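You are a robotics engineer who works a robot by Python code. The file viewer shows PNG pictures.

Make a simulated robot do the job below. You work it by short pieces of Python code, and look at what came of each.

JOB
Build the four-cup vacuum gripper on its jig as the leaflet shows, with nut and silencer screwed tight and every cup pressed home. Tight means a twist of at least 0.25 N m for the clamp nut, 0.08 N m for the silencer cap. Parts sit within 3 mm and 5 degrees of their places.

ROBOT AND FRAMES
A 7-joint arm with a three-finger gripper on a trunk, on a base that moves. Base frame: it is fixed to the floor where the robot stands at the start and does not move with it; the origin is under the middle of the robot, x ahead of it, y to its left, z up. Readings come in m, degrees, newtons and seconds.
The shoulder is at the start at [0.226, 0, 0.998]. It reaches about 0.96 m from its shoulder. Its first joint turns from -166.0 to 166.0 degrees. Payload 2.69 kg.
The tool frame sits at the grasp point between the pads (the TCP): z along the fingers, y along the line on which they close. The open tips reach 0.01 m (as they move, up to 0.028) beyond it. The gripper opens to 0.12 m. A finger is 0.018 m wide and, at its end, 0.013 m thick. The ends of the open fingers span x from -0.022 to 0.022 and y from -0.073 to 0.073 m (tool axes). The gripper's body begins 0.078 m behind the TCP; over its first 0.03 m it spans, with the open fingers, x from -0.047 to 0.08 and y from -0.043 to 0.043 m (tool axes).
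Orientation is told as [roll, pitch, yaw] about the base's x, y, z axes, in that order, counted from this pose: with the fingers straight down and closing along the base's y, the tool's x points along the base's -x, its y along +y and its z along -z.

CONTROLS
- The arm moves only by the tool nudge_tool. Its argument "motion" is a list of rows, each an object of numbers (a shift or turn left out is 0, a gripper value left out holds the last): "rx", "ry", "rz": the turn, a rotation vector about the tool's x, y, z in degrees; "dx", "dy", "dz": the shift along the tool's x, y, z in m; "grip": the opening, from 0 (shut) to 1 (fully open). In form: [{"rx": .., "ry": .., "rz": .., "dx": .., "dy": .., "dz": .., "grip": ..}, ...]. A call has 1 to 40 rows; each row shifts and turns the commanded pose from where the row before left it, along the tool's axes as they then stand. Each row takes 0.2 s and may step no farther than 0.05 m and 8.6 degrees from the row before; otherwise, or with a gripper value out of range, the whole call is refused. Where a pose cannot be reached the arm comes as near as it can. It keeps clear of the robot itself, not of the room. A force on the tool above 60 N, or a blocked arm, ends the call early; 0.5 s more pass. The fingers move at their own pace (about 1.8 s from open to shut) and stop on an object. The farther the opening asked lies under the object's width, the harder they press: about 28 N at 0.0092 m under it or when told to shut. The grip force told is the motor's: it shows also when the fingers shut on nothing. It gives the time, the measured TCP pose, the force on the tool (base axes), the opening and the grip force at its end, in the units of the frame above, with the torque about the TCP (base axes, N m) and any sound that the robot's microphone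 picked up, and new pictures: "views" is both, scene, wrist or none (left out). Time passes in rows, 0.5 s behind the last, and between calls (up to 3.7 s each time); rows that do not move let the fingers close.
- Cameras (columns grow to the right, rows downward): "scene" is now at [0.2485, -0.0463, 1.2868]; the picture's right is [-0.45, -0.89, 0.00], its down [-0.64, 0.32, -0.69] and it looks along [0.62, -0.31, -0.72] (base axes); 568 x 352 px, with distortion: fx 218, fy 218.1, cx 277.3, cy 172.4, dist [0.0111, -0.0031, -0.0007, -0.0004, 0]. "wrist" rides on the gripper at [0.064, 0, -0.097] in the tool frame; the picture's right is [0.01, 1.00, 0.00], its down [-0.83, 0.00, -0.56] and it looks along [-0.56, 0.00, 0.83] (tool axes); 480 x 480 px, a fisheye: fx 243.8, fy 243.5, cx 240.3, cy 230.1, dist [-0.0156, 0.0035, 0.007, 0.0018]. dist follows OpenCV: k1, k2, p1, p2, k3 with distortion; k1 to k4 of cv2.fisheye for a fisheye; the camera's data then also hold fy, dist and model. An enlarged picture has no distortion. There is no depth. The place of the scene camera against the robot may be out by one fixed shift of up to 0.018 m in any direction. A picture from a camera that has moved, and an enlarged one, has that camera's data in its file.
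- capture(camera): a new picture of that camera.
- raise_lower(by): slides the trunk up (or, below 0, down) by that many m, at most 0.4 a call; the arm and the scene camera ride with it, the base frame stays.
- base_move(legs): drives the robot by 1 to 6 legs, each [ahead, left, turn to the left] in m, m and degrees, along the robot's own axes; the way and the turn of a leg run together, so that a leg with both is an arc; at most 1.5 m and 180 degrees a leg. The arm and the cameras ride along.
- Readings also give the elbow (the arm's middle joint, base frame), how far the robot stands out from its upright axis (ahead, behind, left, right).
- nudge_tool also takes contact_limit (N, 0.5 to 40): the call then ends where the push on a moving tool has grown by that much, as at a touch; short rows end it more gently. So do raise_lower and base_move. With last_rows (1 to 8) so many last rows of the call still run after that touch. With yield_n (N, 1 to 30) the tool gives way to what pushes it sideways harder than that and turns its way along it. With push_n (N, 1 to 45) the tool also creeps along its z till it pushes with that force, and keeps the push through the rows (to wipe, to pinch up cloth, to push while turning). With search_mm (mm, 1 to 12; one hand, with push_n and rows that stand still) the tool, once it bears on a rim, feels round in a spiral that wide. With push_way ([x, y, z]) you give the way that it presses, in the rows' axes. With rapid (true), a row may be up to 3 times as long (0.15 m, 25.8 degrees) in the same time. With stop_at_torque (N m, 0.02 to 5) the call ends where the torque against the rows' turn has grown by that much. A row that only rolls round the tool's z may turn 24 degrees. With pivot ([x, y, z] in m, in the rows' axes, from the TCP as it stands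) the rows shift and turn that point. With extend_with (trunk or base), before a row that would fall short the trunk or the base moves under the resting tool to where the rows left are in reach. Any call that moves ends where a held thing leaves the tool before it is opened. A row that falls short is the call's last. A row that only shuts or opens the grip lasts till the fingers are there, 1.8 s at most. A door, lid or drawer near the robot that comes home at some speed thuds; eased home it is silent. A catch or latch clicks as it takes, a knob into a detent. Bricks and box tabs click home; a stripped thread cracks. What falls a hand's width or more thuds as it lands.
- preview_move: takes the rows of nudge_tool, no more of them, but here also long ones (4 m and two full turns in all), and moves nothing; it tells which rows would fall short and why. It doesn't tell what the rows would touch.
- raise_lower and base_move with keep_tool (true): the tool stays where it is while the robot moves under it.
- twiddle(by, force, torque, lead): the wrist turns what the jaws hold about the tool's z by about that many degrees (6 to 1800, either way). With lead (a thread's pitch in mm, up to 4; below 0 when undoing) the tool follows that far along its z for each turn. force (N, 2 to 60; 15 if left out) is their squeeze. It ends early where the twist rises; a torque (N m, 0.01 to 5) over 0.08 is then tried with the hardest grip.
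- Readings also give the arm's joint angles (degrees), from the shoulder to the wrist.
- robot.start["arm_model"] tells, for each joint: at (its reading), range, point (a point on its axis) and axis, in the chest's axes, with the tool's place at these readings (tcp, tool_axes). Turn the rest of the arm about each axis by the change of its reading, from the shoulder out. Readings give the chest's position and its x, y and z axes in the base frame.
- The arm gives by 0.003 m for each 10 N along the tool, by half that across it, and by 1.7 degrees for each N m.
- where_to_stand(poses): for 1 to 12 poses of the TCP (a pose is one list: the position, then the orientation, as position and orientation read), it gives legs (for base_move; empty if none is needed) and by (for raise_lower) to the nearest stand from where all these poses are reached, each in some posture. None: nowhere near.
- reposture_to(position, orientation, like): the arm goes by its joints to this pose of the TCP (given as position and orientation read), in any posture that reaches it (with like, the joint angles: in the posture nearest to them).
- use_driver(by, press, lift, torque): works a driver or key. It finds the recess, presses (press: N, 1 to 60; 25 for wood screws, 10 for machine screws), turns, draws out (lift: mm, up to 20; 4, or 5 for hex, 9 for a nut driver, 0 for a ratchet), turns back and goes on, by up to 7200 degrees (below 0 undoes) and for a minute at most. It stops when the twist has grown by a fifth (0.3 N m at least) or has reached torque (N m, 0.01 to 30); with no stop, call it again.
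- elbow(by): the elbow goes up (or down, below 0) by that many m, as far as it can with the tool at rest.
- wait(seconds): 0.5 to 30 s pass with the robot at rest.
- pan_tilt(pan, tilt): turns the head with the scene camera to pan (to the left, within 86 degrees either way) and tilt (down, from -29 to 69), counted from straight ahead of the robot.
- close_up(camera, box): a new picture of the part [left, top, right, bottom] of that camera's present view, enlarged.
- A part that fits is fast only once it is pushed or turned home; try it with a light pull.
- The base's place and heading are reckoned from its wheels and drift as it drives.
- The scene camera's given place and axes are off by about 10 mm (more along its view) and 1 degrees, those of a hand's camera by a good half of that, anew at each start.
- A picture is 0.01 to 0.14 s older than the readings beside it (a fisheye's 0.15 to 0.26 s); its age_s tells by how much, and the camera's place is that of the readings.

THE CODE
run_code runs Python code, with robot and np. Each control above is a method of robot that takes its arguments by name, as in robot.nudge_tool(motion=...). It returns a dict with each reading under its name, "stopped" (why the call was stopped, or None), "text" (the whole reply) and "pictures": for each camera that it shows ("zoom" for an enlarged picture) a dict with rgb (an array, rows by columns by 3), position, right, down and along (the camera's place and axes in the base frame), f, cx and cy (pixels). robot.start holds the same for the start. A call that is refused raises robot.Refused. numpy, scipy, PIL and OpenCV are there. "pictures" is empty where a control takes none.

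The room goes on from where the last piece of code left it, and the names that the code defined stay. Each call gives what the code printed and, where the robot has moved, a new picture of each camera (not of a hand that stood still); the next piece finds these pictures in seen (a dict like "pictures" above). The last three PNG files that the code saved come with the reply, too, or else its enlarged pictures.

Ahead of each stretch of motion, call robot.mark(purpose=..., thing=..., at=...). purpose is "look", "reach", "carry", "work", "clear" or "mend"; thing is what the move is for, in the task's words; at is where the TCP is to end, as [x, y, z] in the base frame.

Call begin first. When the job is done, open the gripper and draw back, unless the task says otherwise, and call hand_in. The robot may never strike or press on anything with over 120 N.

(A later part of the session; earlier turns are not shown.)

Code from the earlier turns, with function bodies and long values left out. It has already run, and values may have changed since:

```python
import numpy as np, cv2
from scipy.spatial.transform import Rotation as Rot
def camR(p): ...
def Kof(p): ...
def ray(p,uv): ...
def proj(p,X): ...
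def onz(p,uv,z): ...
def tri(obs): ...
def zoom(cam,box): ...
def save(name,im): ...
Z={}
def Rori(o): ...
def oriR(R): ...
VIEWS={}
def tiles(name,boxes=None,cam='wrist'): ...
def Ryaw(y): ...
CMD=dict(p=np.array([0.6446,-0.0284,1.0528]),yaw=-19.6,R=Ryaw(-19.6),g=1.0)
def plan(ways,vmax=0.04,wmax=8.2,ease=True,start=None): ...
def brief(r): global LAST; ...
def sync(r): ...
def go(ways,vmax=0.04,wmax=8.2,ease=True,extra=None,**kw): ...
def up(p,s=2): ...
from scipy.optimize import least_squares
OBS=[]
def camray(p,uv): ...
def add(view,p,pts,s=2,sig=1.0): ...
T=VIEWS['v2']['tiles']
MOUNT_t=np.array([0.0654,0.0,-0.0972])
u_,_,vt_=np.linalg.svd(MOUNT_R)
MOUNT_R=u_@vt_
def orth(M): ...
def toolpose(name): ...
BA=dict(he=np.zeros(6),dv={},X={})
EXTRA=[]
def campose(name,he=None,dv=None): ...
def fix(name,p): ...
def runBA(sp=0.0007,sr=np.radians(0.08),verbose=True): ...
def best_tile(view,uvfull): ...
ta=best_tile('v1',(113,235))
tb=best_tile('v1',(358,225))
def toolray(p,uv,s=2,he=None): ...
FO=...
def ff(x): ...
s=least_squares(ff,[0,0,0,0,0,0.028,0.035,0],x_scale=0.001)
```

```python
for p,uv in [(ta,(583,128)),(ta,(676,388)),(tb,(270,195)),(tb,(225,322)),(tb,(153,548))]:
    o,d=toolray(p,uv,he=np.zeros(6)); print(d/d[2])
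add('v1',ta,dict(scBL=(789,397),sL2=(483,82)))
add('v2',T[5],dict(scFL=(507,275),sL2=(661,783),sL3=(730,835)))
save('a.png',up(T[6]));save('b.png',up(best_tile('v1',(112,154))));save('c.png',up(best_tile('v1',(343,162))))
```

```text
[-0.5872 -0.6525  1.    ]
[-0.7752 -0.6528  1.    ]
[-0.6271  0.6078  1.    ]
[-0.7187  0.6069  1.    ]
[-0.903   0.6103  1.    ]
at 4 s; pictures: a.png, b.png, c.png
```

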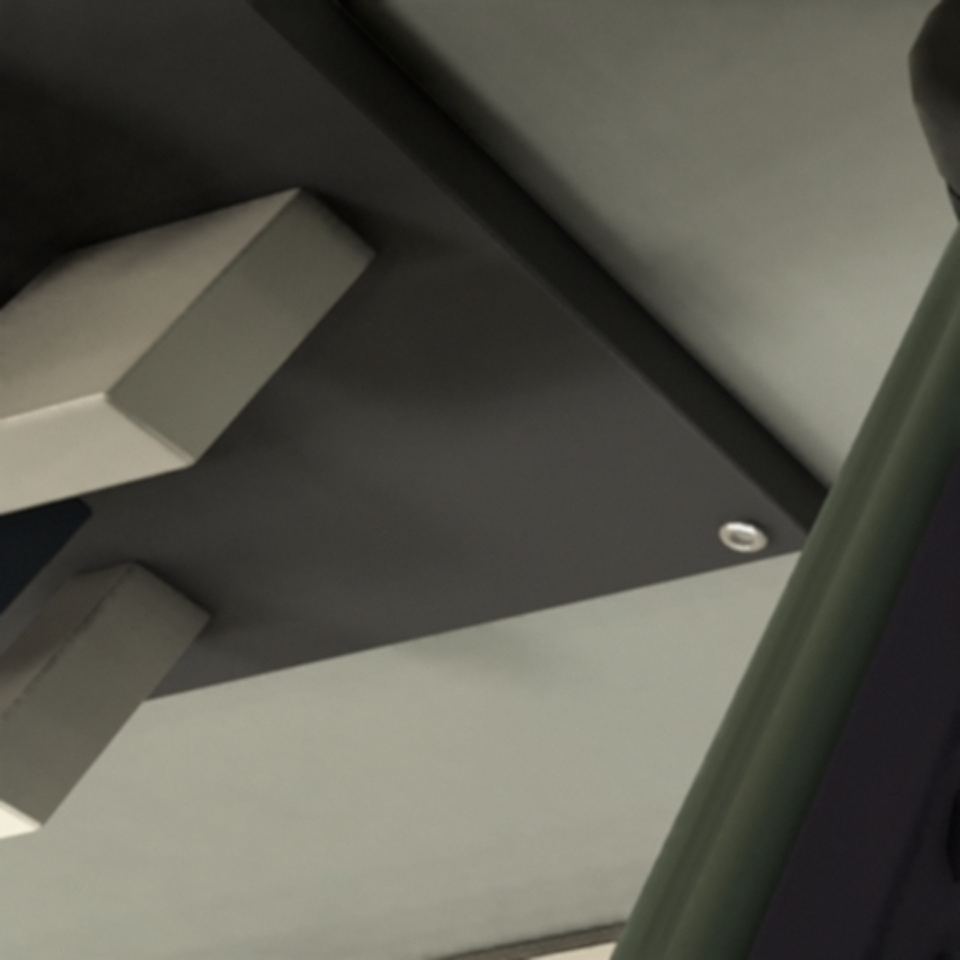

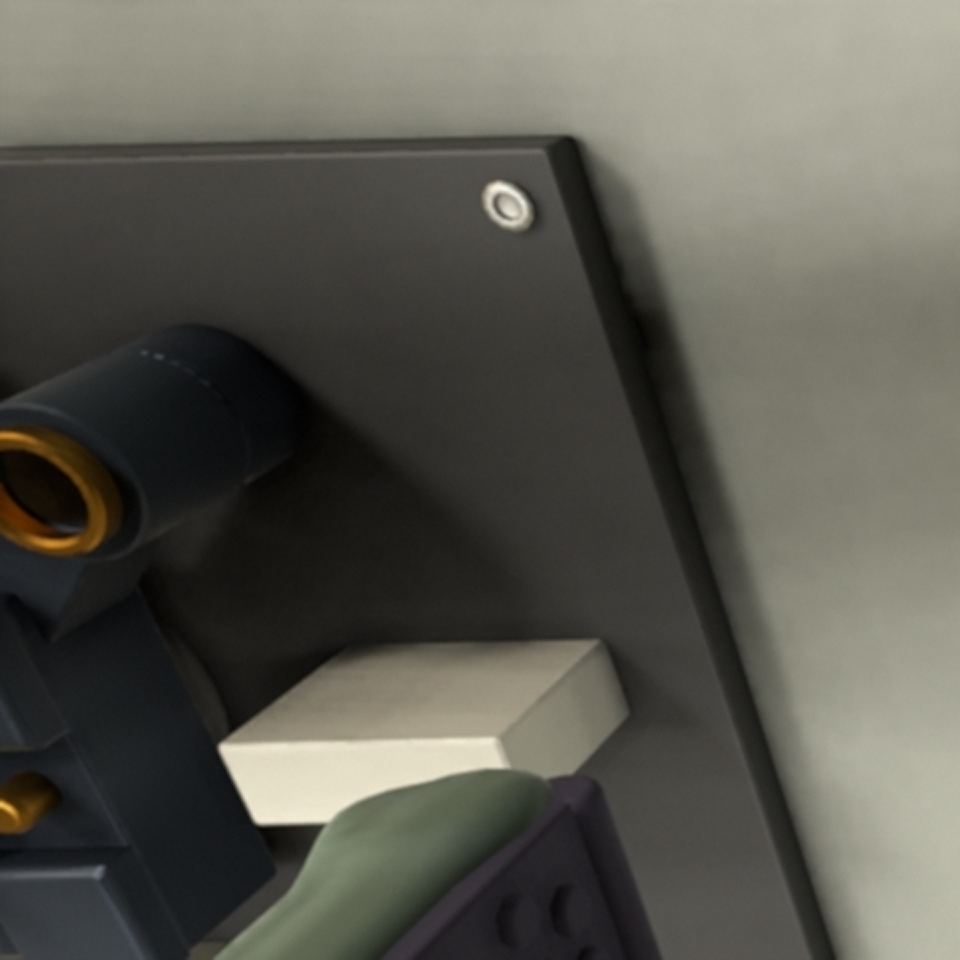

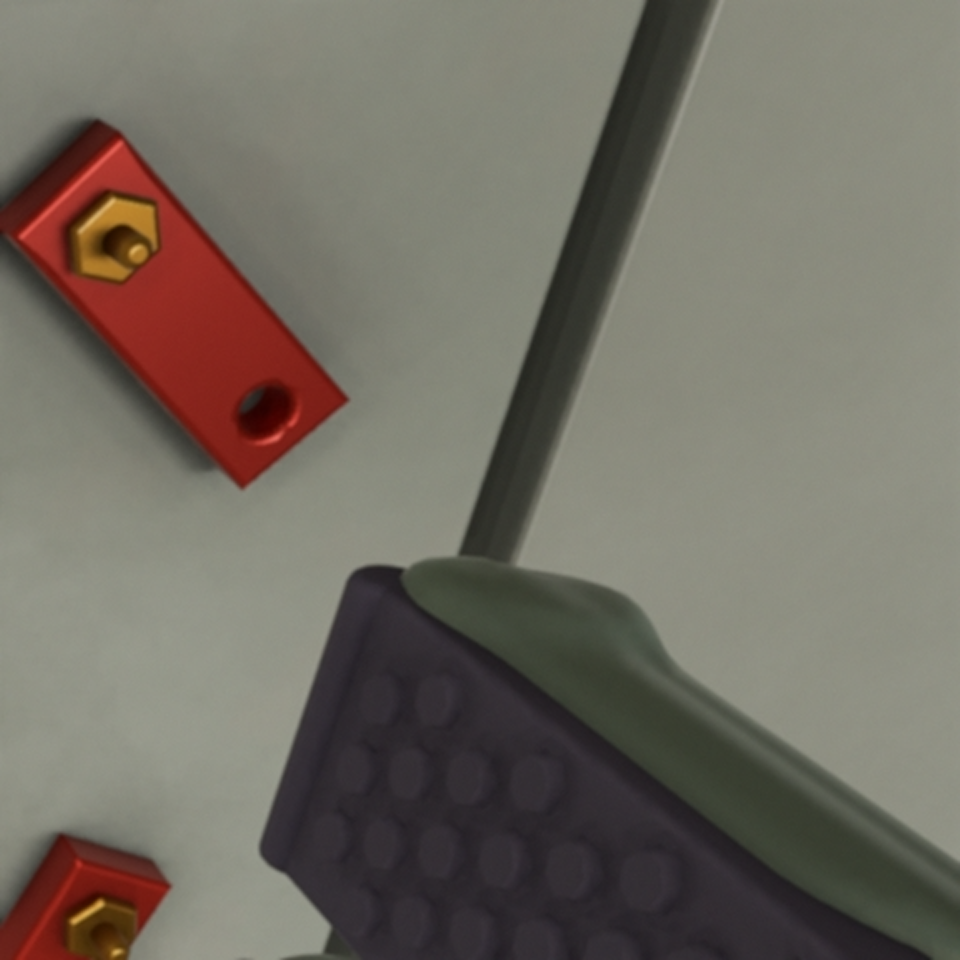

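```python
add('v2',T[6],dict(scBL=(743,537),sL2b=(299,189),sL3b=(375,254)))
t1=best_tile('v1',(112,154));t2=best_tile('v1',(343,162))
add('v1',t1,dict(scFL=(509,206),sL2=(499,739),sL2b=(599,641),sL3b=(629,714)))
add('v1',t2,dict(r2hole=(267,413),r2a=(122,141),r2b=(19,238),r2c=(242,488),r2d=(349,399),r2tip=(137,253)))
# finger points in camera axes (from the pad corners)
FC=[(MOUNT_R.T@np.array([-0.0653,-0.0019,0.1135]),0.027,0.0015),(MOUNT_R.T@np.array([-0.0651,-0.0016,0.0683]),None,None),(MOUNT_R.T@np.array([-0.0649,-0.0021,0.0955]),None,None)]
def fingerres(X,he,dv):
    out=[]
    for c,z,sz in FC:
        P=MOUNT_t+he[:3]+Rot.from_rotvec(he[3:]).as_matrix()@MOUNT_R@c
        out+=[P[0]/0.0006,P[1]/0.0004]
        if z is not None: out.append((P[2]-z)/sz*3)
    return np.array(out)
def levelres(X,he,dv):
    out=[]
    for grp,s in ((['scBR','scBL','scFL','scFR'],0.0002),(['sF1','sF2','sF3','sF4','sL1','sL2','sL3','sL4','sB1','sB2','sB3','sB4','sR1','sR2','sR3','sR4'],0.0003),(['pinF','pinR','pinL','pinB'],0.0002),(['l1hole','l1a','l1b','l2hole','l2a','l2b','l2c','l2d','r2hole','r2a','r2b','r2c','r2d','r1hole','r1a','r1b','r1c','r1d'],0.0005),(['l1tip','l2tip'],0.0002)):
        z=np.array([X[k][2] for k in grp if k in X])
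        if len(z)>1: out+=list((z-z.mean())/s)
    return np.array(out)
EXTRA[:]=[fingerres,levelres]
runBA()
X=BA['X']
zt=np.mean([X[k][2] for k in ['l2a','l2b','l1hole','l2hole']])
def vert(p,uv,xy,s=2):
    o,d=ray(p,(np.array(uv,float)+.5)/s-.5); t=np.dot(np.array(xy[:2])-o[:2],d[:2])/np.dot(d[:2],d[:2]); return o+d*t
def oz(p,uv,z,s=2): return onz(p,(np.array(uv,float)+.5)/s-.5,z)
p=fix('v2',T[3]); a=oz(p,(410,176),zt-0.0005); b=oz(p,(654,230),zt-0.0005)
print(zt,vert(p,(419,90),a),vert(p,(652,143),b),np.linalg.norm(a-b))
p=fix('v2',T[5]); a=oz(p,(512,215),X['scFL'][2]-0.001); print(a,vert(p,(558,187),a))
```

```text
rms 0.37 he mm [-1.29  1.1   9.89] +- [0.43 0.61 0.53] deg [-0.428  0.619 -0.059] +- [0.192 0.152 0.423]
  v1 [-0.08 -0.01 -0.05] [ 0.017  0.014 -0.011]
  v2 [0.08 0.01 0.05] [-0.004 -0.003  0.012]
  outliers []
   pinF [ 0.6163 -0.3442  0.857 ] [2.7 3.1 2. ]
   pinR [ 0.6315 -0.3743  0.857 ] [2.9 3.4 2. ]
   pinL [ 0.6468 -0.3284  0.857 ] [2.6 2.9 2. ]
   pinB [ 0.6621 -0.3591  0.857 ] [2.9 3.2 2. ]
   stud [ 0.6391 -0.3519  0.8835] [2.8 3.3 1.9]
   tube [ 0.6043 -0.2819  0.8543] [2.3 2.7 2. ]
   sF1 [ 0.5652 -0.3346  0.8488] [2.7 3.1 2. ]
   sF2 [ 0.5704 -0.3196  0.8489] [2.6 3.  2. ]
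   sF3 [ 0.5861 -0.3256  0.8487] [2.6 3.  2. ]
   sF4 [ 0.5815 -0.3399  0.8488] [2.7 3.1 2. ]
   sL1 [ 0.6507 -0.2932  0.8488] [2.4 2.6 2. ]
   sL4 [ 0.6649 -0.2975  0.8488] [2.4 2.6 2. ]
   sB1 [ 0.6926 -0.3761  0.8488] [3.  3.3 2. ]
   sR2 [ 0.6138 -0.4031  0.8489] [3.1 3.6 2. ]
   sR3 [ 0.6282 -0.4093  0.8489] [3.2 3.7 2. ]
   scBR [ 0.6847 -0.4887  0.8107] [3.9 4.5 2.2]
   l1hole [0.6577 0.0661 0.8111] [0.9 0.8 2.1]
   l1tip [0.7212 0.0173 0.8243] [1.  0.8 2. ]
   l1a [0.6447 0.0636 0.8112] [0.9 0.8 2.1]
   l1b [0.6567 0.0795 0.8112] [1.  0.9 2.1]
   l2hole [ 0.8568 -0.1401  0.8113] [2.2 2.  2.1]
   l2tip [ 0.8098 -0.0747  0.8243] [1.7 1.5 2. ]
   l2a [ 0.7946 -0.0717  0.8111] [1.6 1.4 2.1]
   l2b [ 0.8116 -0.0599  0.8112] [1.7 1.5 2.1]
   l2c [ 0.8704 -0.1412  0.8111] [2.3 2.1 2.1]
   l2d [ 0.853  -0.1534  0.8112] [2.2 2.1 2.1]
   r2tip [0.7093 0.1002 0.8231] [1.4 1.  2.8]
   r2hole [0.7496 0.123  0.8112] [1.5 1.2 2.1]
   r2a [0.6944 0.1036 0.8112] [1.2 1.  2.1]
   r2b [0.7048 0.0858 0.8112] [1.1 0.9 2.1]
   r2c [0.7626 0.1183 0.8111] [1.6 1.2 2.1]
   r2d [0.7519 0.137  0.8111] [1.6 1.3 2.1]
   scBL [ 0.7575 -0.2673  0.8107] [2.5 2.5 2.2]
   scFL [ 0.594  -0.2133  0.8107] [1.9 2.1 2.2]
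   sL2 [ 0.6652 -0.2476  0.8489] [2.1 2.2 2. ]
   sL2b [ 0.665  -0.2487  0.81  ] [2.1 2.4 2.2]
   sL3b [ 0.6797 -0.2528  0.81  ] [2.2 2.4 2.2]
0.811149813082983 [ 0.7942 -0.0715  0.8001] [ 0.8119 -0.0588  0.8   ] 0.02208789532237928
[ 0.5889 -0.2021  0.8097] [ 0.5888 -0.2021  0.8008]
at 4 s; pictures: none, as the robot has not moved
```

```python
def setcmd(view):
    p,R=toolpose(view);dv=BA['dv'].get(view,np.zeros(6));p=p+dv[:3];R=Rot.from_rotvec(dv[3:]).as_matrix()@R
    y=oriR(R)[2];y+=360*round((CMD['yaw']-y)/360)
    print('cmd->est',((p-CMD['p'])*1e3).round(2),round(y-CMD['yaw'],2),oriR(R).round(2),'reading-est',((np.array(VIEWS[view]['rd']['position'])-p)*1e3).round(2))
    CMD.update(p=p,R=R,yaw=y)
def yaw_of(d,near):
    y=np.degrees(np.arctan2(d[1],d[0]));return y+360*round((near-y)/360)
p=fix('v1',Z['w1_jig']);hubc=(X['pinF']+X['pinB']+X['pinL']+X['pinR'])/4
JU=X['scBL']-X['scFL'];JU[2]=0;JU/=np.linalg.norm(JU);JV=np.cross([0,0,1],JU)
def J(P): d=P-hubc;return np.array([d@JU,d@JV,P[2]])
print(np.degrees(np.arctan2(JU[1],JU[0])))
for uv in [(90,487),(215,480),(286,598),(165,600),(353,477),(479,477),(541,592),(419,592),(493,704),(606,704),(667,801),(547,801)]: print(uv,J(oz(p,uv,0.857)))
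for k in X:
    if k[0] in 'pst': print(k,J(X[k]))
setcmd('v2')
c1=(X['l1hole']+X['l1tip'])/2;y1=yaw_of(X['l1tip']-X['l1hole'],CMD['yaw']);print(c1,y1)
robot.mark(purpose='reach',thing='first long arm',at=[float(c1[0]),float(c1[1]),0.8305])
r=go([((c1[0],c1[1],0.852),y1,None)],vmax=0.025)
```

```text
-18.285702950669304
(90, 487) [-0.0344 -0.033   0.857 ]
(215, 480) [-0.0353 -0.0106  0.857 ]
(286, 598) [-0.012  -0.0115  0.857 ]
(165, 600) [-0.012  -0.0335  0.857 ]
(353, 477) [-0.0354  0.0135  0.857 ]
(479, 477) [-0.0349  0.0352  0.857 ]
(541, 592) [-0.0122  0.0349  0.857 ]
(419, 592) [-0.0127  0.013   0.857 ]
(493, 704) [0.0113 0.0143 0.857 ]
(606, 704) [0.0118 0.0354 0.857 ]
(667, 801) [0.0342 0.0368 0.857 ]
(547, 801) [0.0337 0.0136 0.857 ]
pinF [-0.024  -0.0002  0.857 ]
pinR [-0.0001 -0.024   0.857 ]
pinL [-0.      0.0243  0.857 ]
pinB [ 0.0241 -0.0001  0.857 ]
stud [ 0.     -0.0005  0.8835]
tube [-0.0549  0.0551  0.8543]
sF1 [-0.0755 -0.0071  0.8488]
sF2 [-0.0753  0.0086  0.8489]
sF3 [-0.0584  0.0079  0.8487]
sF4 [-0.0584 -0.0071  0.8488]
sL1 [-0.0073  0.059   0.8488]
sL4 [0.0075 0.0594 0.8488]
sB1 [ 0.0585 -0.0067  0.8488]
sR2 [-0.0078 -0.057   0.8489]
sR3 [ 0.0078 -0.0583  0.8489]
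scBR [ 0.0863 -0.116   0.8107]
scBL [0.0859 0.117  0.8107]
scFL [-0.0863  0.117   0.8107]
sL2 [-0.0078  0.1068  0.8489]
sL2b [-0.0077  0.1057  0.81  ]
sL3b [0.0075 0.1064 0.81  ]
cmd->est [-0.84 -2.63 -1.14] 0.29 [ -0.11  -0.1  -36.66] reading-est [-0.36 -0.2   0.24]
[0.6894 0.0417 0.8177] -37.52283922910764
t 5.3 stop None pos [0.6887, 0.0453, 0.8533] ori [0.2, -0.1, -37.6] F [0.2, 0.0, 0.3] T [0.01, 0.01, 0.0] open 0.0404 gf 0.0
   q [27.8, 103.3, -79.9, 131.3, -73.7, 88.5, -57.6] elbow [0.6257, -0.3135, 1.089] cmd [0.6894 0.0417 0.852 ] -37.52 chest z 0.9966
    {"joints allow a turn about the tool's z of": [230.0, -120.0]}
at 5 s; pictures: scene, wrist
```

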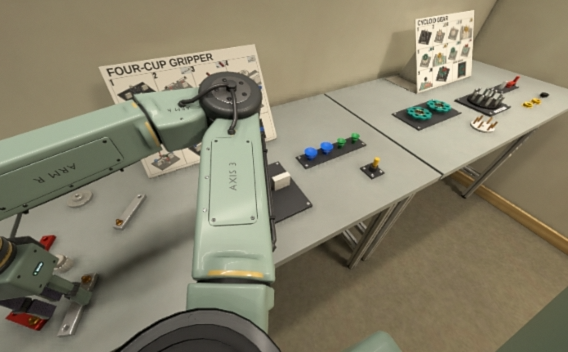

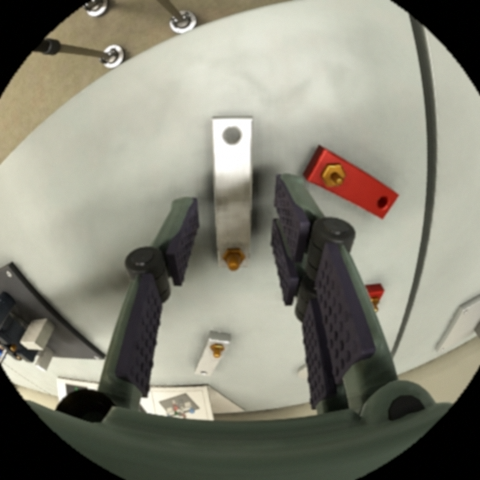

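```python
v=tiles('v3',[[192,105,272,185],[195,205,275,285],[300,135,405,230],[185,322,245,382],[0,250,70,375]])
T=v['tiles']
def mark(view,p,names=None,pts=None,s=2):
    im=up(p,s).copy();q=fix(view,p)
    items=list(BA['X'].items()) if names is None and pts is None else [(k,BA['X'][k]) for k in (names or [])]
    items+=list((pts or {}).items())
    for k,P in items:
        if (np.array(P)-q['position'])@q['along']<=0: continue
        u=(proj(q,P)+.5)*s-.5
        if 0<=u[0]<im.shape[1] and 0<=u[1]<im.shape[0]:
            cv2.circle(im,(int(round(u[0])),int(round(u[1]))),2,(0,255,0),-1);cv2.putText(im,k,(int(u[0])+6,int(u[1])-6),0,0.45,(0,255,255),1,cv2.LINE_AA)
            print(k,u.round(0),end='; ')
    print();return im
print(toolpose('v3')[0],oriR(toolpose('v3')[1]))
save('a.png',mark('v3',T[0]));save('b.png',mark('v3',T[1]));save('c.png',mark('v3',T[2]))
```

```text
[0.6889 0.0455 0.8522] [  0.3093  -0.1487 -37.6295]
l1hole [468. 452.]; l1a [256. 257.]; l1b [676. 254.]; 
l1tip [444. 780.]; 
r2tip [282. 559.]; r2hole [645. 694.]; r2a [190. 341.]; r2b [ 55. 564.]; r2c [637. 815.]; r2d [809. 627.];
at 5 s; pictures: a.png, b.png, c.png
```

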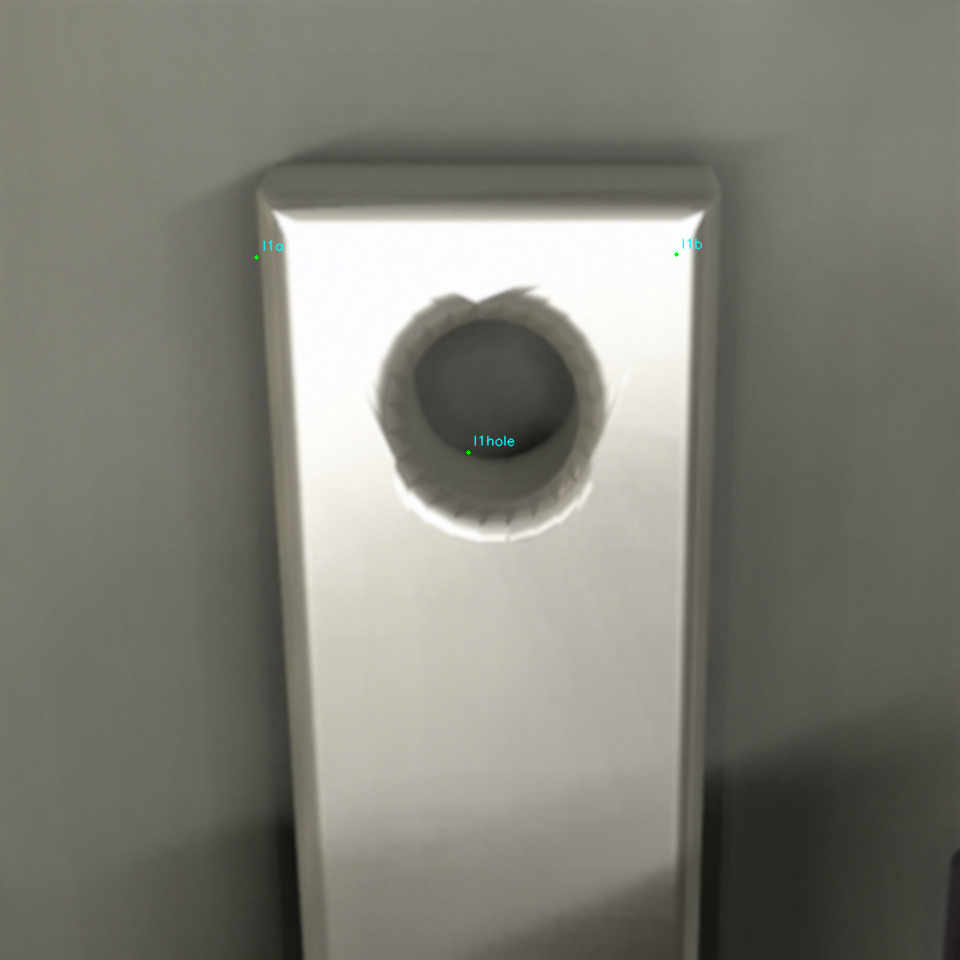

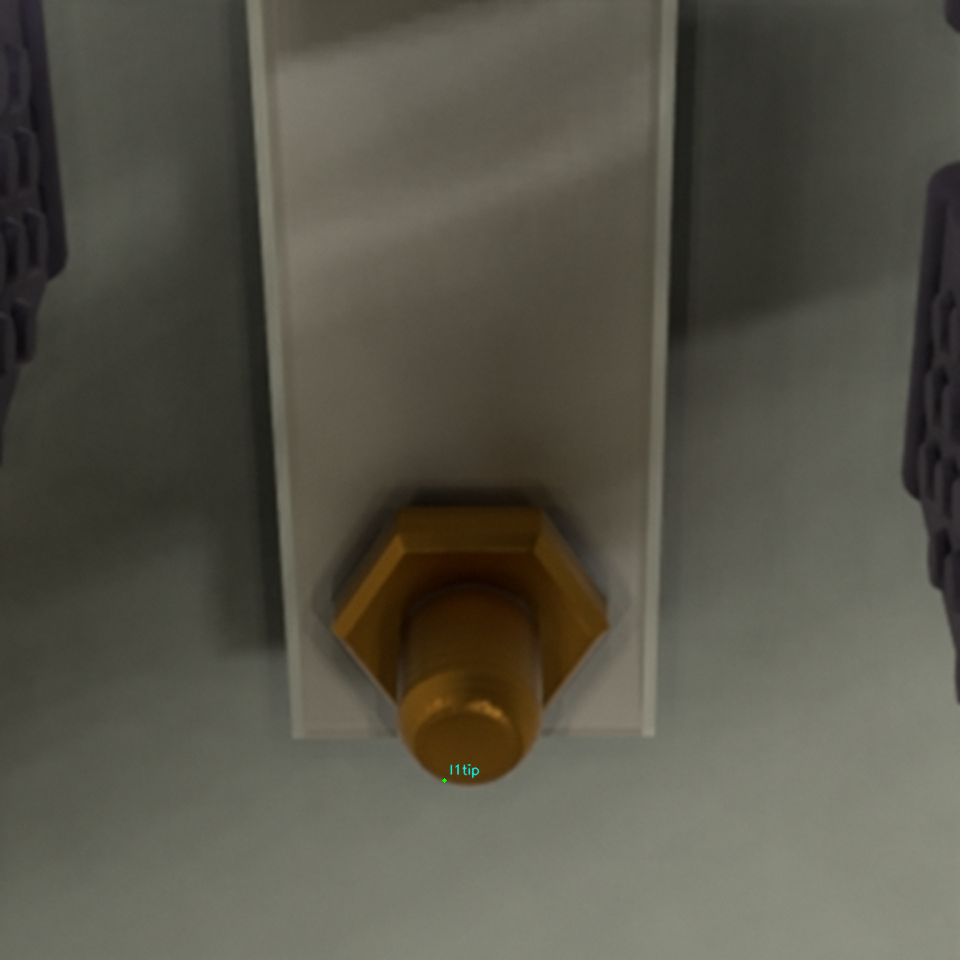

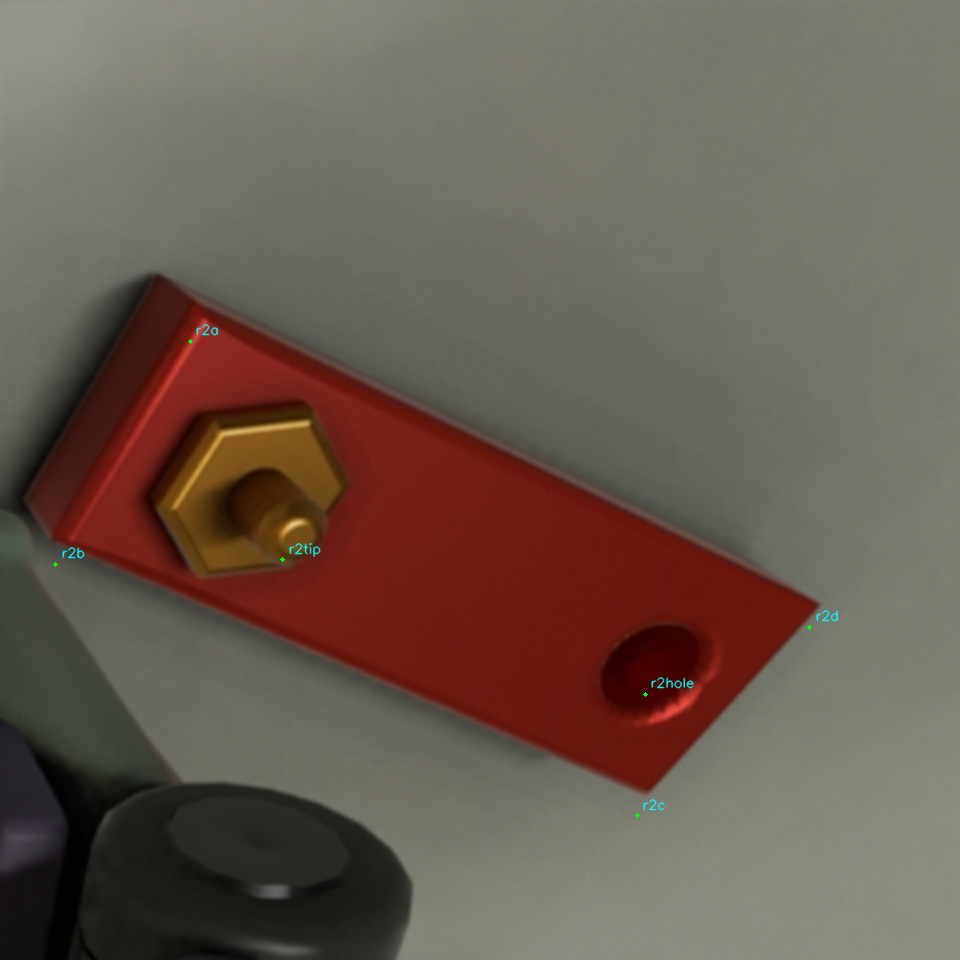

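```python
add('v3',T[0],dict(l1hole=(492,411),l1a=(281,217),l1b=(698,217)),sig=1.5)
add('v3',T[1],dict(l1tip=(468,745)))
add('v3',T[2],dict(r2tip=(296,534),r2hole=(658,672),r2a=(203,319),r2b=(68,539),r2c=(648,794),r2d=(821,604)))
save('a.png',mark('v3',T[3]));save('b.png',mark('v3',T[4]))
```

```text
l2hole [332. 798.]; l2tip [512. 533.]; l2a [431. 278.]; l2b [676. 320.]; l2c [417. 847.]; l2d [209. 823.]; 
pinF [163. 332.]; pinR [196. 359.]; pinL [268. 344.]; pinB [291. 369.]; stud [141. 435.]; tube [164. 272.]; sF1 [ 13. 259.]; sF2 [ 38. 253.]; sF3 [ 97. 272.]; sF4 [ 74. 278.]; sL1 [327. 304.]; sL4 [364. 317.]; sB1 [375. 372.]; sR2 [155. 341.]; sR3 [193. 353.]; scBR [364. 333.]; l2hole [924. 274.]; l2tip [954. 229.]; l2a [941. 187.]; l2c [938. 282.]; l2d [903. 278.]; scBL [647. 275.]; scFL [329.  88.]; sL2 [407. 286.]; sL2b [489. 195.]; sL3b [518. 211.];
at 5 s; pictures: a.png, b.png
```

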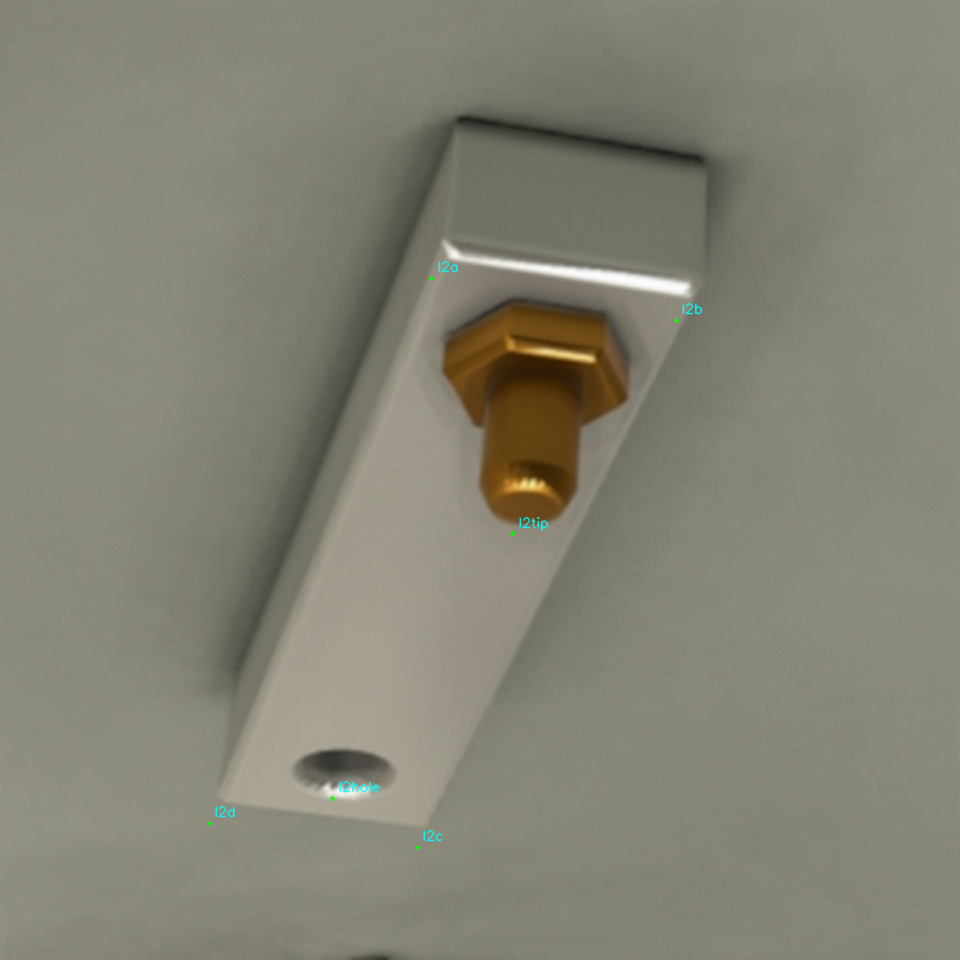

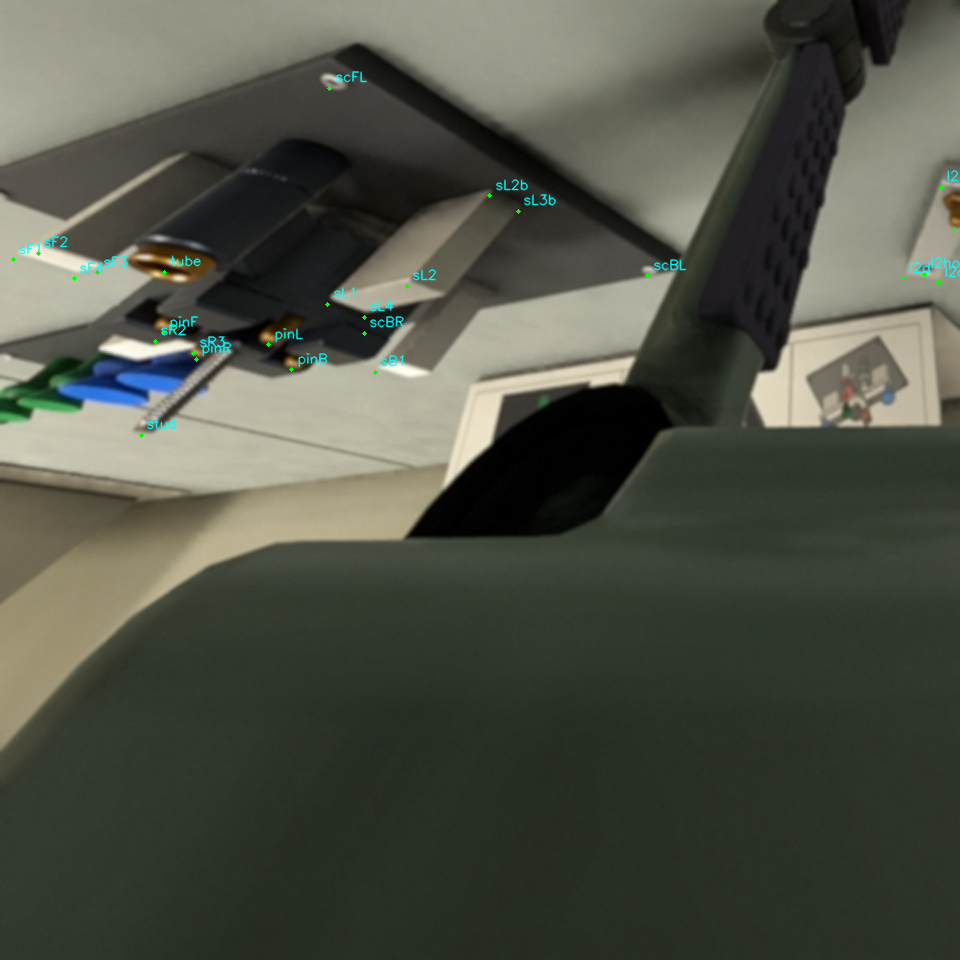

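```python
r=robot.wait(seconds=0.6);brief(r)
v=tiles('v3b',[[192,105,272,185],[195,205,275,285],[300,135,405,230],[185,322,245,382],[0,250,60,330]])
T=v['tiles'];print(toolpose('v3b')[0],oriR(toolpose('v3b')[1]),T[0]['age_s'])
save('a.png',mark('v3b',T[0]));save('b.png',mark('v3b',T[3]))
```

```text
t 5.9 stop None pos [0.6886, 0.0452, 0.8535] ori [0.2, -0.1, -37.6] F [0.3, -0.1, 0.9] T [-0.03, 0.02, -0.01] open 0.0404 gf 0.0
   q [27.9, 103.3, -79.8, 131.3, -73.7, 88.5, -57.6] elbow [0.6257, -0.3135, 1.089] cmd [0.6894 0.0417 0.852 ] -37.52 chest z 0.9966
    {'mean force': [-0.12, -0.05, -0.1]}
[0.6888 0.0454 0.8525] [  0.3381  -0.1351 -37.6101] 0.237
l1hole [471. 450.]; l1a [260. 255.]; l1b [679. 253.]; 
l2hole [333. 795.]; l2tip [513. 530.]; l2a [432. 275.]; l2b [676. 317.]; l2c [417. 844.]; l2d [209. 820.];
at 6 s; pictures: scene, wrist, a.png, b.png
```

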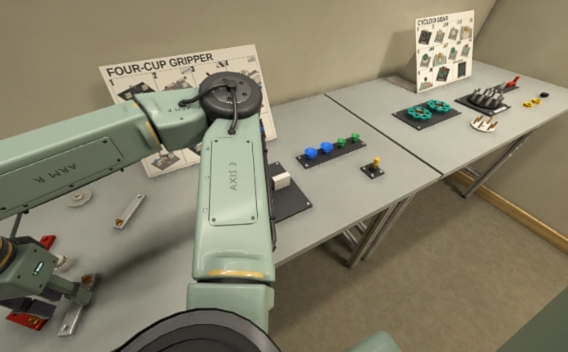

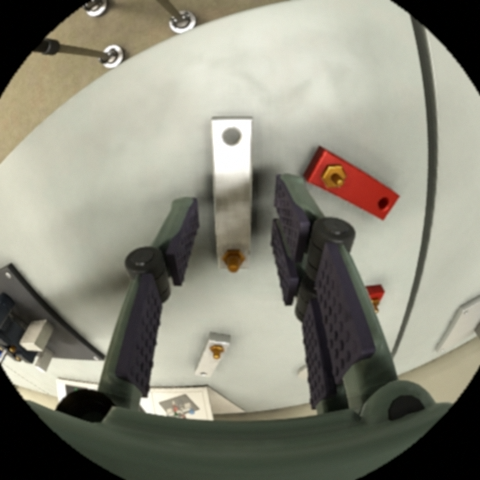

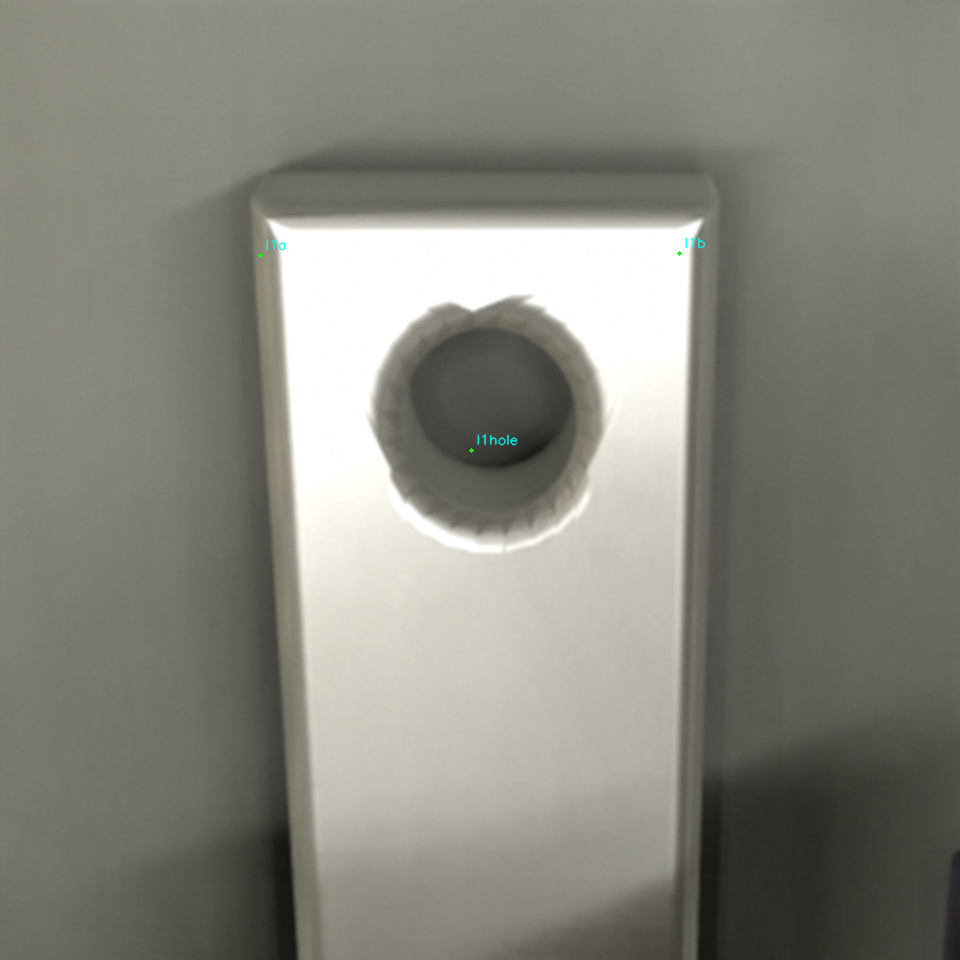

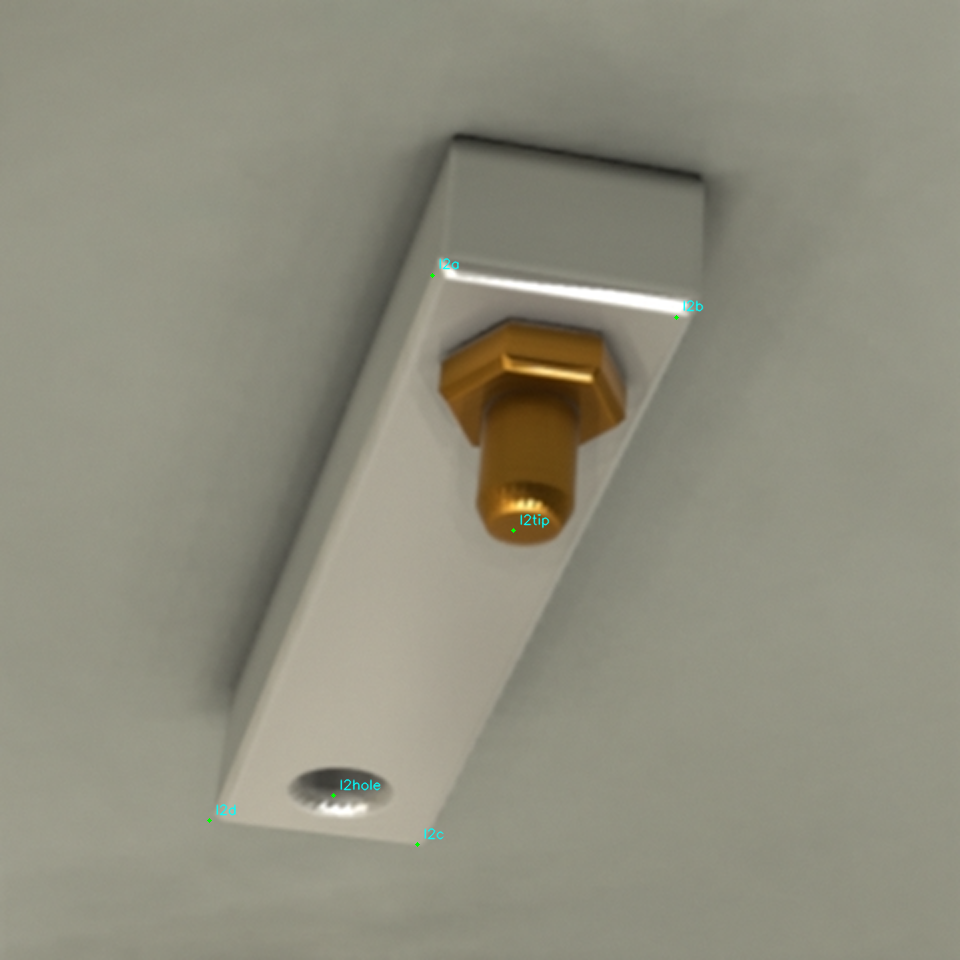

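```python
OBS[:]=[o for o in OBS if o[0]!='v3']
add('v3b',T[0],dict(l1hole=(488,421),l1a=(276,226),l1b=(695,226)),sig=1.5)
add('v3b',T[3],dict(l2hole=(341,792),l2tip=(524,528),l2a=(444,267),l2b=(688,311),l2c=(424,845),l2d=(216,820)))
save('a.png',mark('v3b',T[1]));save('b.png',mark('v3b',T[2]));save('c.png',mark('v3b',T[4]))
```

```text
l1tip [446. 777.]; 
r2tip [282. 558.]; r2hole [644. 692.]; r2a [190. 340.]; r2b [ 56. 562.]; r2c [636. 814.]; r2d [808. 625.]; 
sL1 [293. 921.]; sL4 [391. 956.]; scFL [298. 334.]; sL2 [508. 871.]; sL2b [733. 625.]; sL3b [810. 667.];
at 6 s; pictures: a.png, b.png, c.png
```

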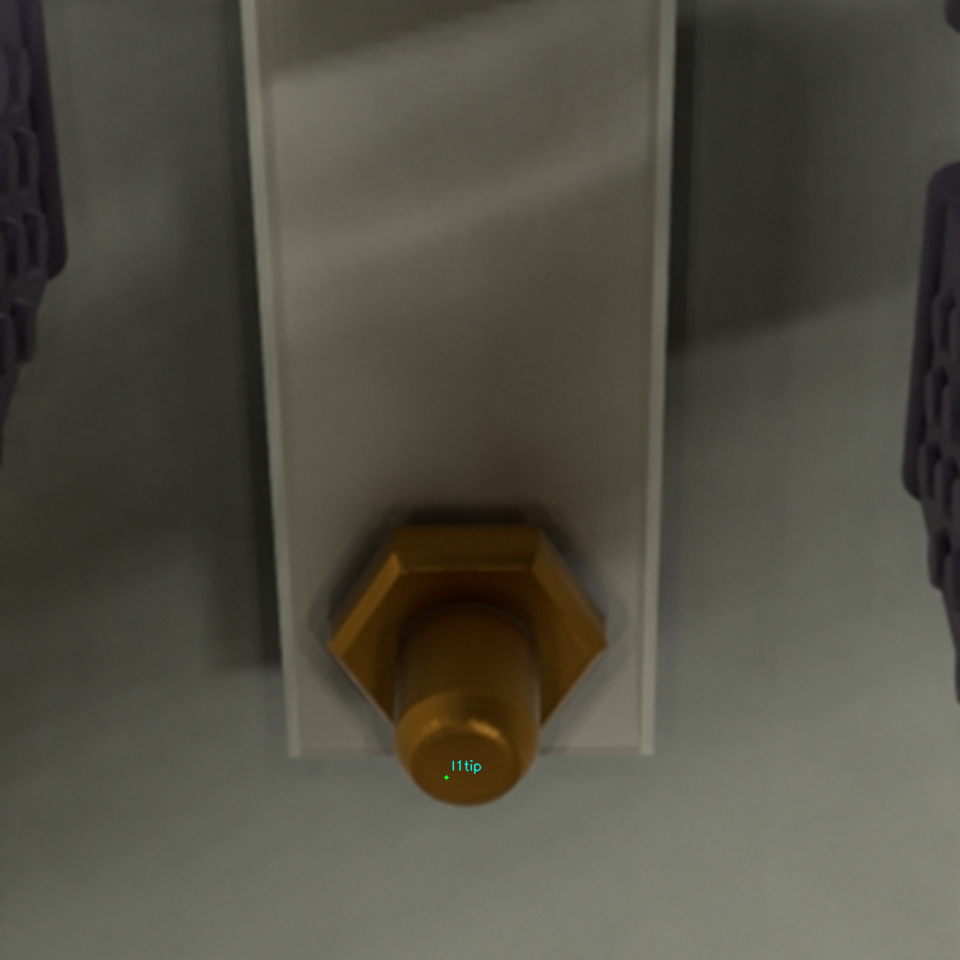

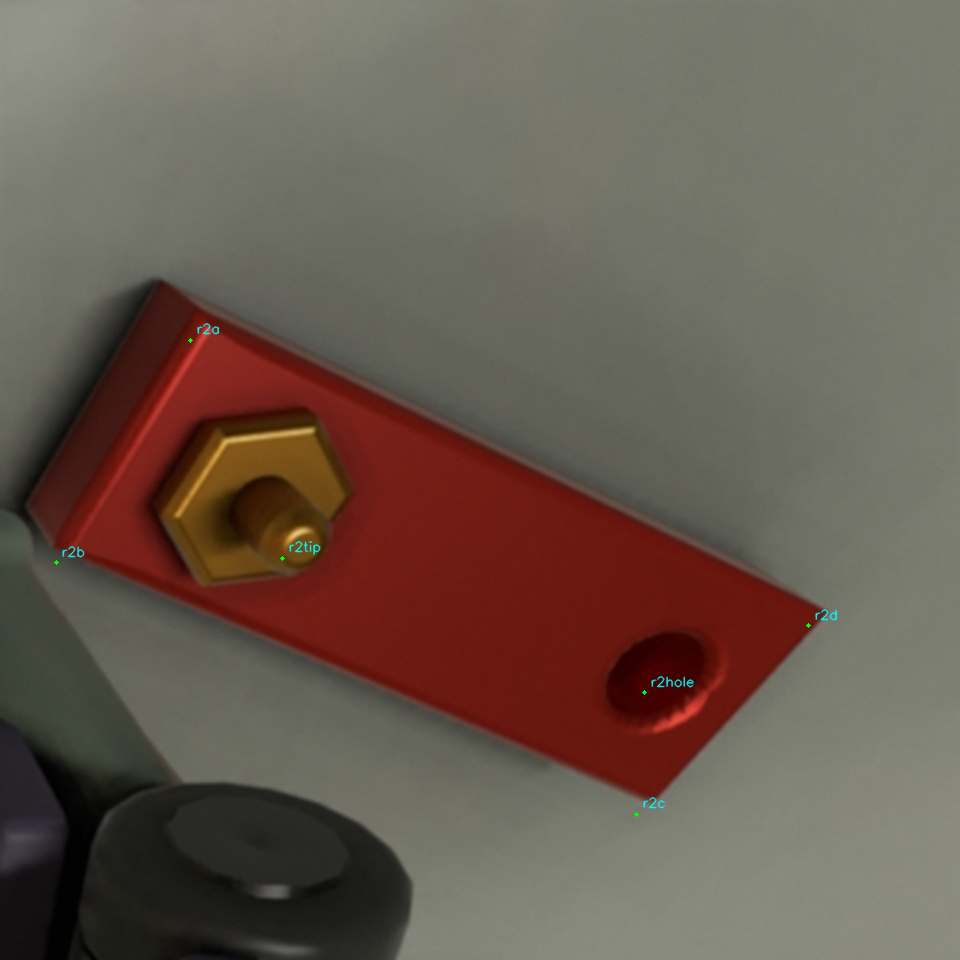

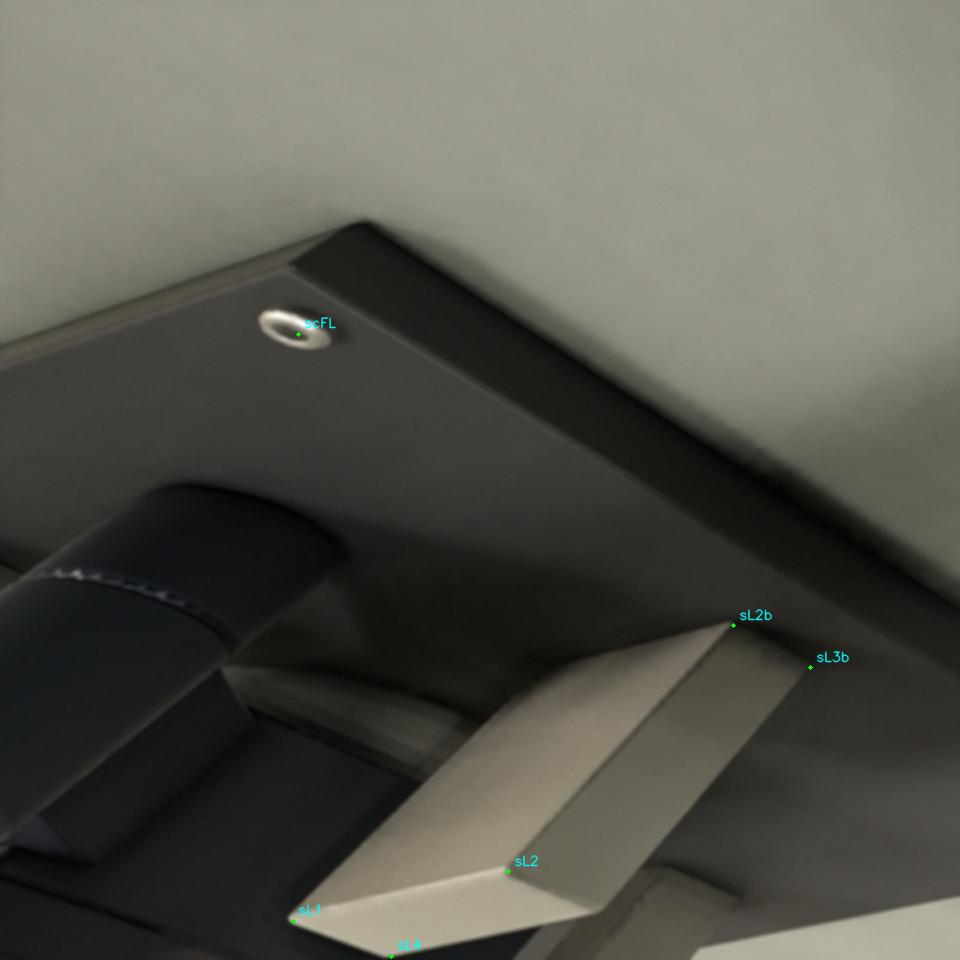

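```python
add('v3b',T[1],dict(l1tip=(466,764)))
add('v3b',T[2],dict(r2tip=(300,543),r2hole=(665,681),r2a=(206,325),r2b=(71,547),r2c=(655,802),r2d=(828,611)))
add('v3b',T[4],dict(scFL=(294,329),sL1=(287,917),sL2=(505,868),sL3=(601,909),sL2b=(731,622),sL3b=(809,666)))
PRI={'v2':(0.002,0.25)}
import inspect
def runBA(verbose=True,sp0=0.001,sr0=0.1):
    from collections import Counter
    cnt=Counter(o[1] for o in OBS); names=[k for k in cnt if cnt[k]>=2]
    obs=[o for o in OBS if cnt[o[1]]>=2]; vs=sorted({o[0] for o in obs},key=list(VIEWS).index)
    X0=[]
    for k in names:
        if k in BA['X']: X0.append(BA['X'][k]);continue
        A=np.zeros((3,3));b=np.zeros(3)
        for o in obs:
            if o[1]==k:
                c,Rc=campose(o[0]);d=Rc@o[2];M=np.eye(3)-np.outer(d,d);A+=M;b+=M@c
        X0.append(np.linalg.solve(A,b))
    vi=np.array([vs.index(o[0]) for o in obs]);pi=np.array([names.index(o[1]) for o in obs])
    D=np.array([o[2] for o in obs]);S=np.array([o[3] for o in obs])
    E1=np.cross(D,[0,1,0.]);E1/=np.linalg.norm(E1,axis=1)[:,None];E2=np.cross(D,E1)
    nv=len(vs);sp=np.array([PRI.get(n,(sp0,sr0))[0] for n in vs])[:,None];sr=np.radians([PRI.get(n,(sp0,sr0))[1] for n in vs])[:,None]
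    TP=[toolpose(n) for n in vs];P0=np.array([t[0] for t in TP]);RR0=np.array([t[1] for t in TP])
    def f(x,split=False):
        he=x[:6];dv=x[6:6+6*nv].reshape(-1,6);X=x[6+6*nv:].reshape(-1,3)
        R=Rot.from_rotvec(dv[:,3:]).as_matrix()@RR0
        C=(P0+dv[:,:3]+R@(MOUNT_t+he[:3]))[vi];Rs=(R@(Rot.from_rotvec(he[3:]).as_matrix()@MOUNT_R))[vi]
        d=np.einsum('nji,nj->ni',Rs,X[pi]-C);d/=np.linalg.norm(d,axis=1)[:,None]
        e=np.stack([(d*E1).sum(1)/S,(d*E2).sum(1)/S],1)
        if split: return e
        ex=[np.atleast_1d(fn(dict(zip(names,X)),he,dict(zip(vs,dv)))) for fn in EXTRA]
        return np.concatenate([e.ravel(),he[:3]/0.007,he[3:]/np.radians(0.6),(dv[:,:3]/sp).ravel(),(dv[:,3:]/sr).ravel()]+ex)
    x0=np.r_[BA['he'],np.concatenate([BA['dv'].get(n,np.zeros(6)) for n in vs]),np.ravel(X0)]
    s=least_squares(f,x0,loss='soft_l1',f_scale=2.0,x_scale=0.001,max_nfev=40)
    x=s.x;BA['he']=x[:6];BA['dv']=dict(zip(vs,x[6:6+6*nv].reshape(-1,6)));BA['X']=dict(zip(names,x[6+6*nv:].reshape(-1,3)))
    cov=np.linalg.pinv(s.jac.T@s.jac);sd=np.sqrt(np.diag(cov));BA['sd']=dict(zip(names,sd[6+6*nv:].reshape(-1,3)))
    e=f(x,True)
    print('rms',np.sqrt((e**2).mean()).round(2),'he mm',(x[:3]*1e3).round(2),'+-',(sd[:3]*1e3).round(2),'deg',np.degrees(x[3:6]).round(3),'+-',np.degrees(sd[3:6]).round(3))
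    for n in vs[-8:]: print(' ',n,(BA['dv'][n][:3]*1e3).round(2),np.degrees(BA['dv'][n][3:]).round(3))
    print('  outliers',[(o[0],o[1],ee.round(1).tolist()) for o,ee in zip(obs,e) if np.abs(ee).max()>3])
    if verbose:
        for k in (names if verbose is True else verbose): print('  ',k,BA['X'][k],(BA['sd'][k]*1e3).round(1))
runBA(['l1hole','l1tip','l2hole','l2tip','pinF','pinB','pinL','pinR','stud','sL1','scFL'])
def truepose(view):
    p,R=toolpose(view);dv=BA['dv'].get(view,np.zeros(6));return p+dv[:3],Rot.from_rotvec(dv[3:]).as_matrix()@R
def intool(view,P):
    p,R=truepose(view);return R.T@(np.array(P)-p)
X=BA['X']
print(truepose('v3b')[0],oriR(truepose('v3b')[1]),intool('v3b',X['l1hole']),intool('v3b',X['l1tip']))
```

```text
rms 0.39 he mm [-1.29  0.75  9.96] +- [0.41 0.7  0.52] deg [-0.518  0.612 -0.248] +- [0.187 0.131 0.523]
  v1 [-0.28  0.39  0.07] [ 0.037 -0.01   0.   ]
  v2 [-0.2   0.86  0.32] [ 0.007 -0.002  0.019]
  v3b [ 0.33 -0.62 -0.15] [-0.011  0.026  0.003]
  outliers []
   l1hole [0.6574 0.0669 0.8113] [1.  0.9 1.8]
   l1tip [0.7212 0.0184 0.8245] [1.1 1.  1.6]
   l2hole [ 0.8573 -0.1386  0.8113] [2.3 2.3 1.7]
   l2tip [ 0.81   -0.0733  0.8246] [1.7 1.7 1.6]
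   pinF [ 0.6174 -0.3432  0.8567] [3.4 3.  1.7]
   pinB [ 0.6632 -0.358   0.8567] [3.5 3.1 1.7]
   pinL [ 0.6478 -0.3274  0.8567] [3.3 2.9 1.7]
   pinR [ 0.6327 -0.3732  0.8567] [3.7 3.3 1.7]
   stud [ 0.6401 -0.3509  0.8832] [3.4 3.2 1.7]
   sL1 [ 0.6514 -0.2922  0.8485] [2.9 2.5 1.6]
   scFL [ 0.5946 -0.2125  0.8106] [2.3 2.1 1.8]
[0.6892 0.0448 0.8523] [  0.3141  -0.1214 -37.6066] [ 0.0388 -0.0021  0.041 ] [-0.0414 -0.0015  0.0279]
at 6 s; pictures: none, as the robot has not moved
```

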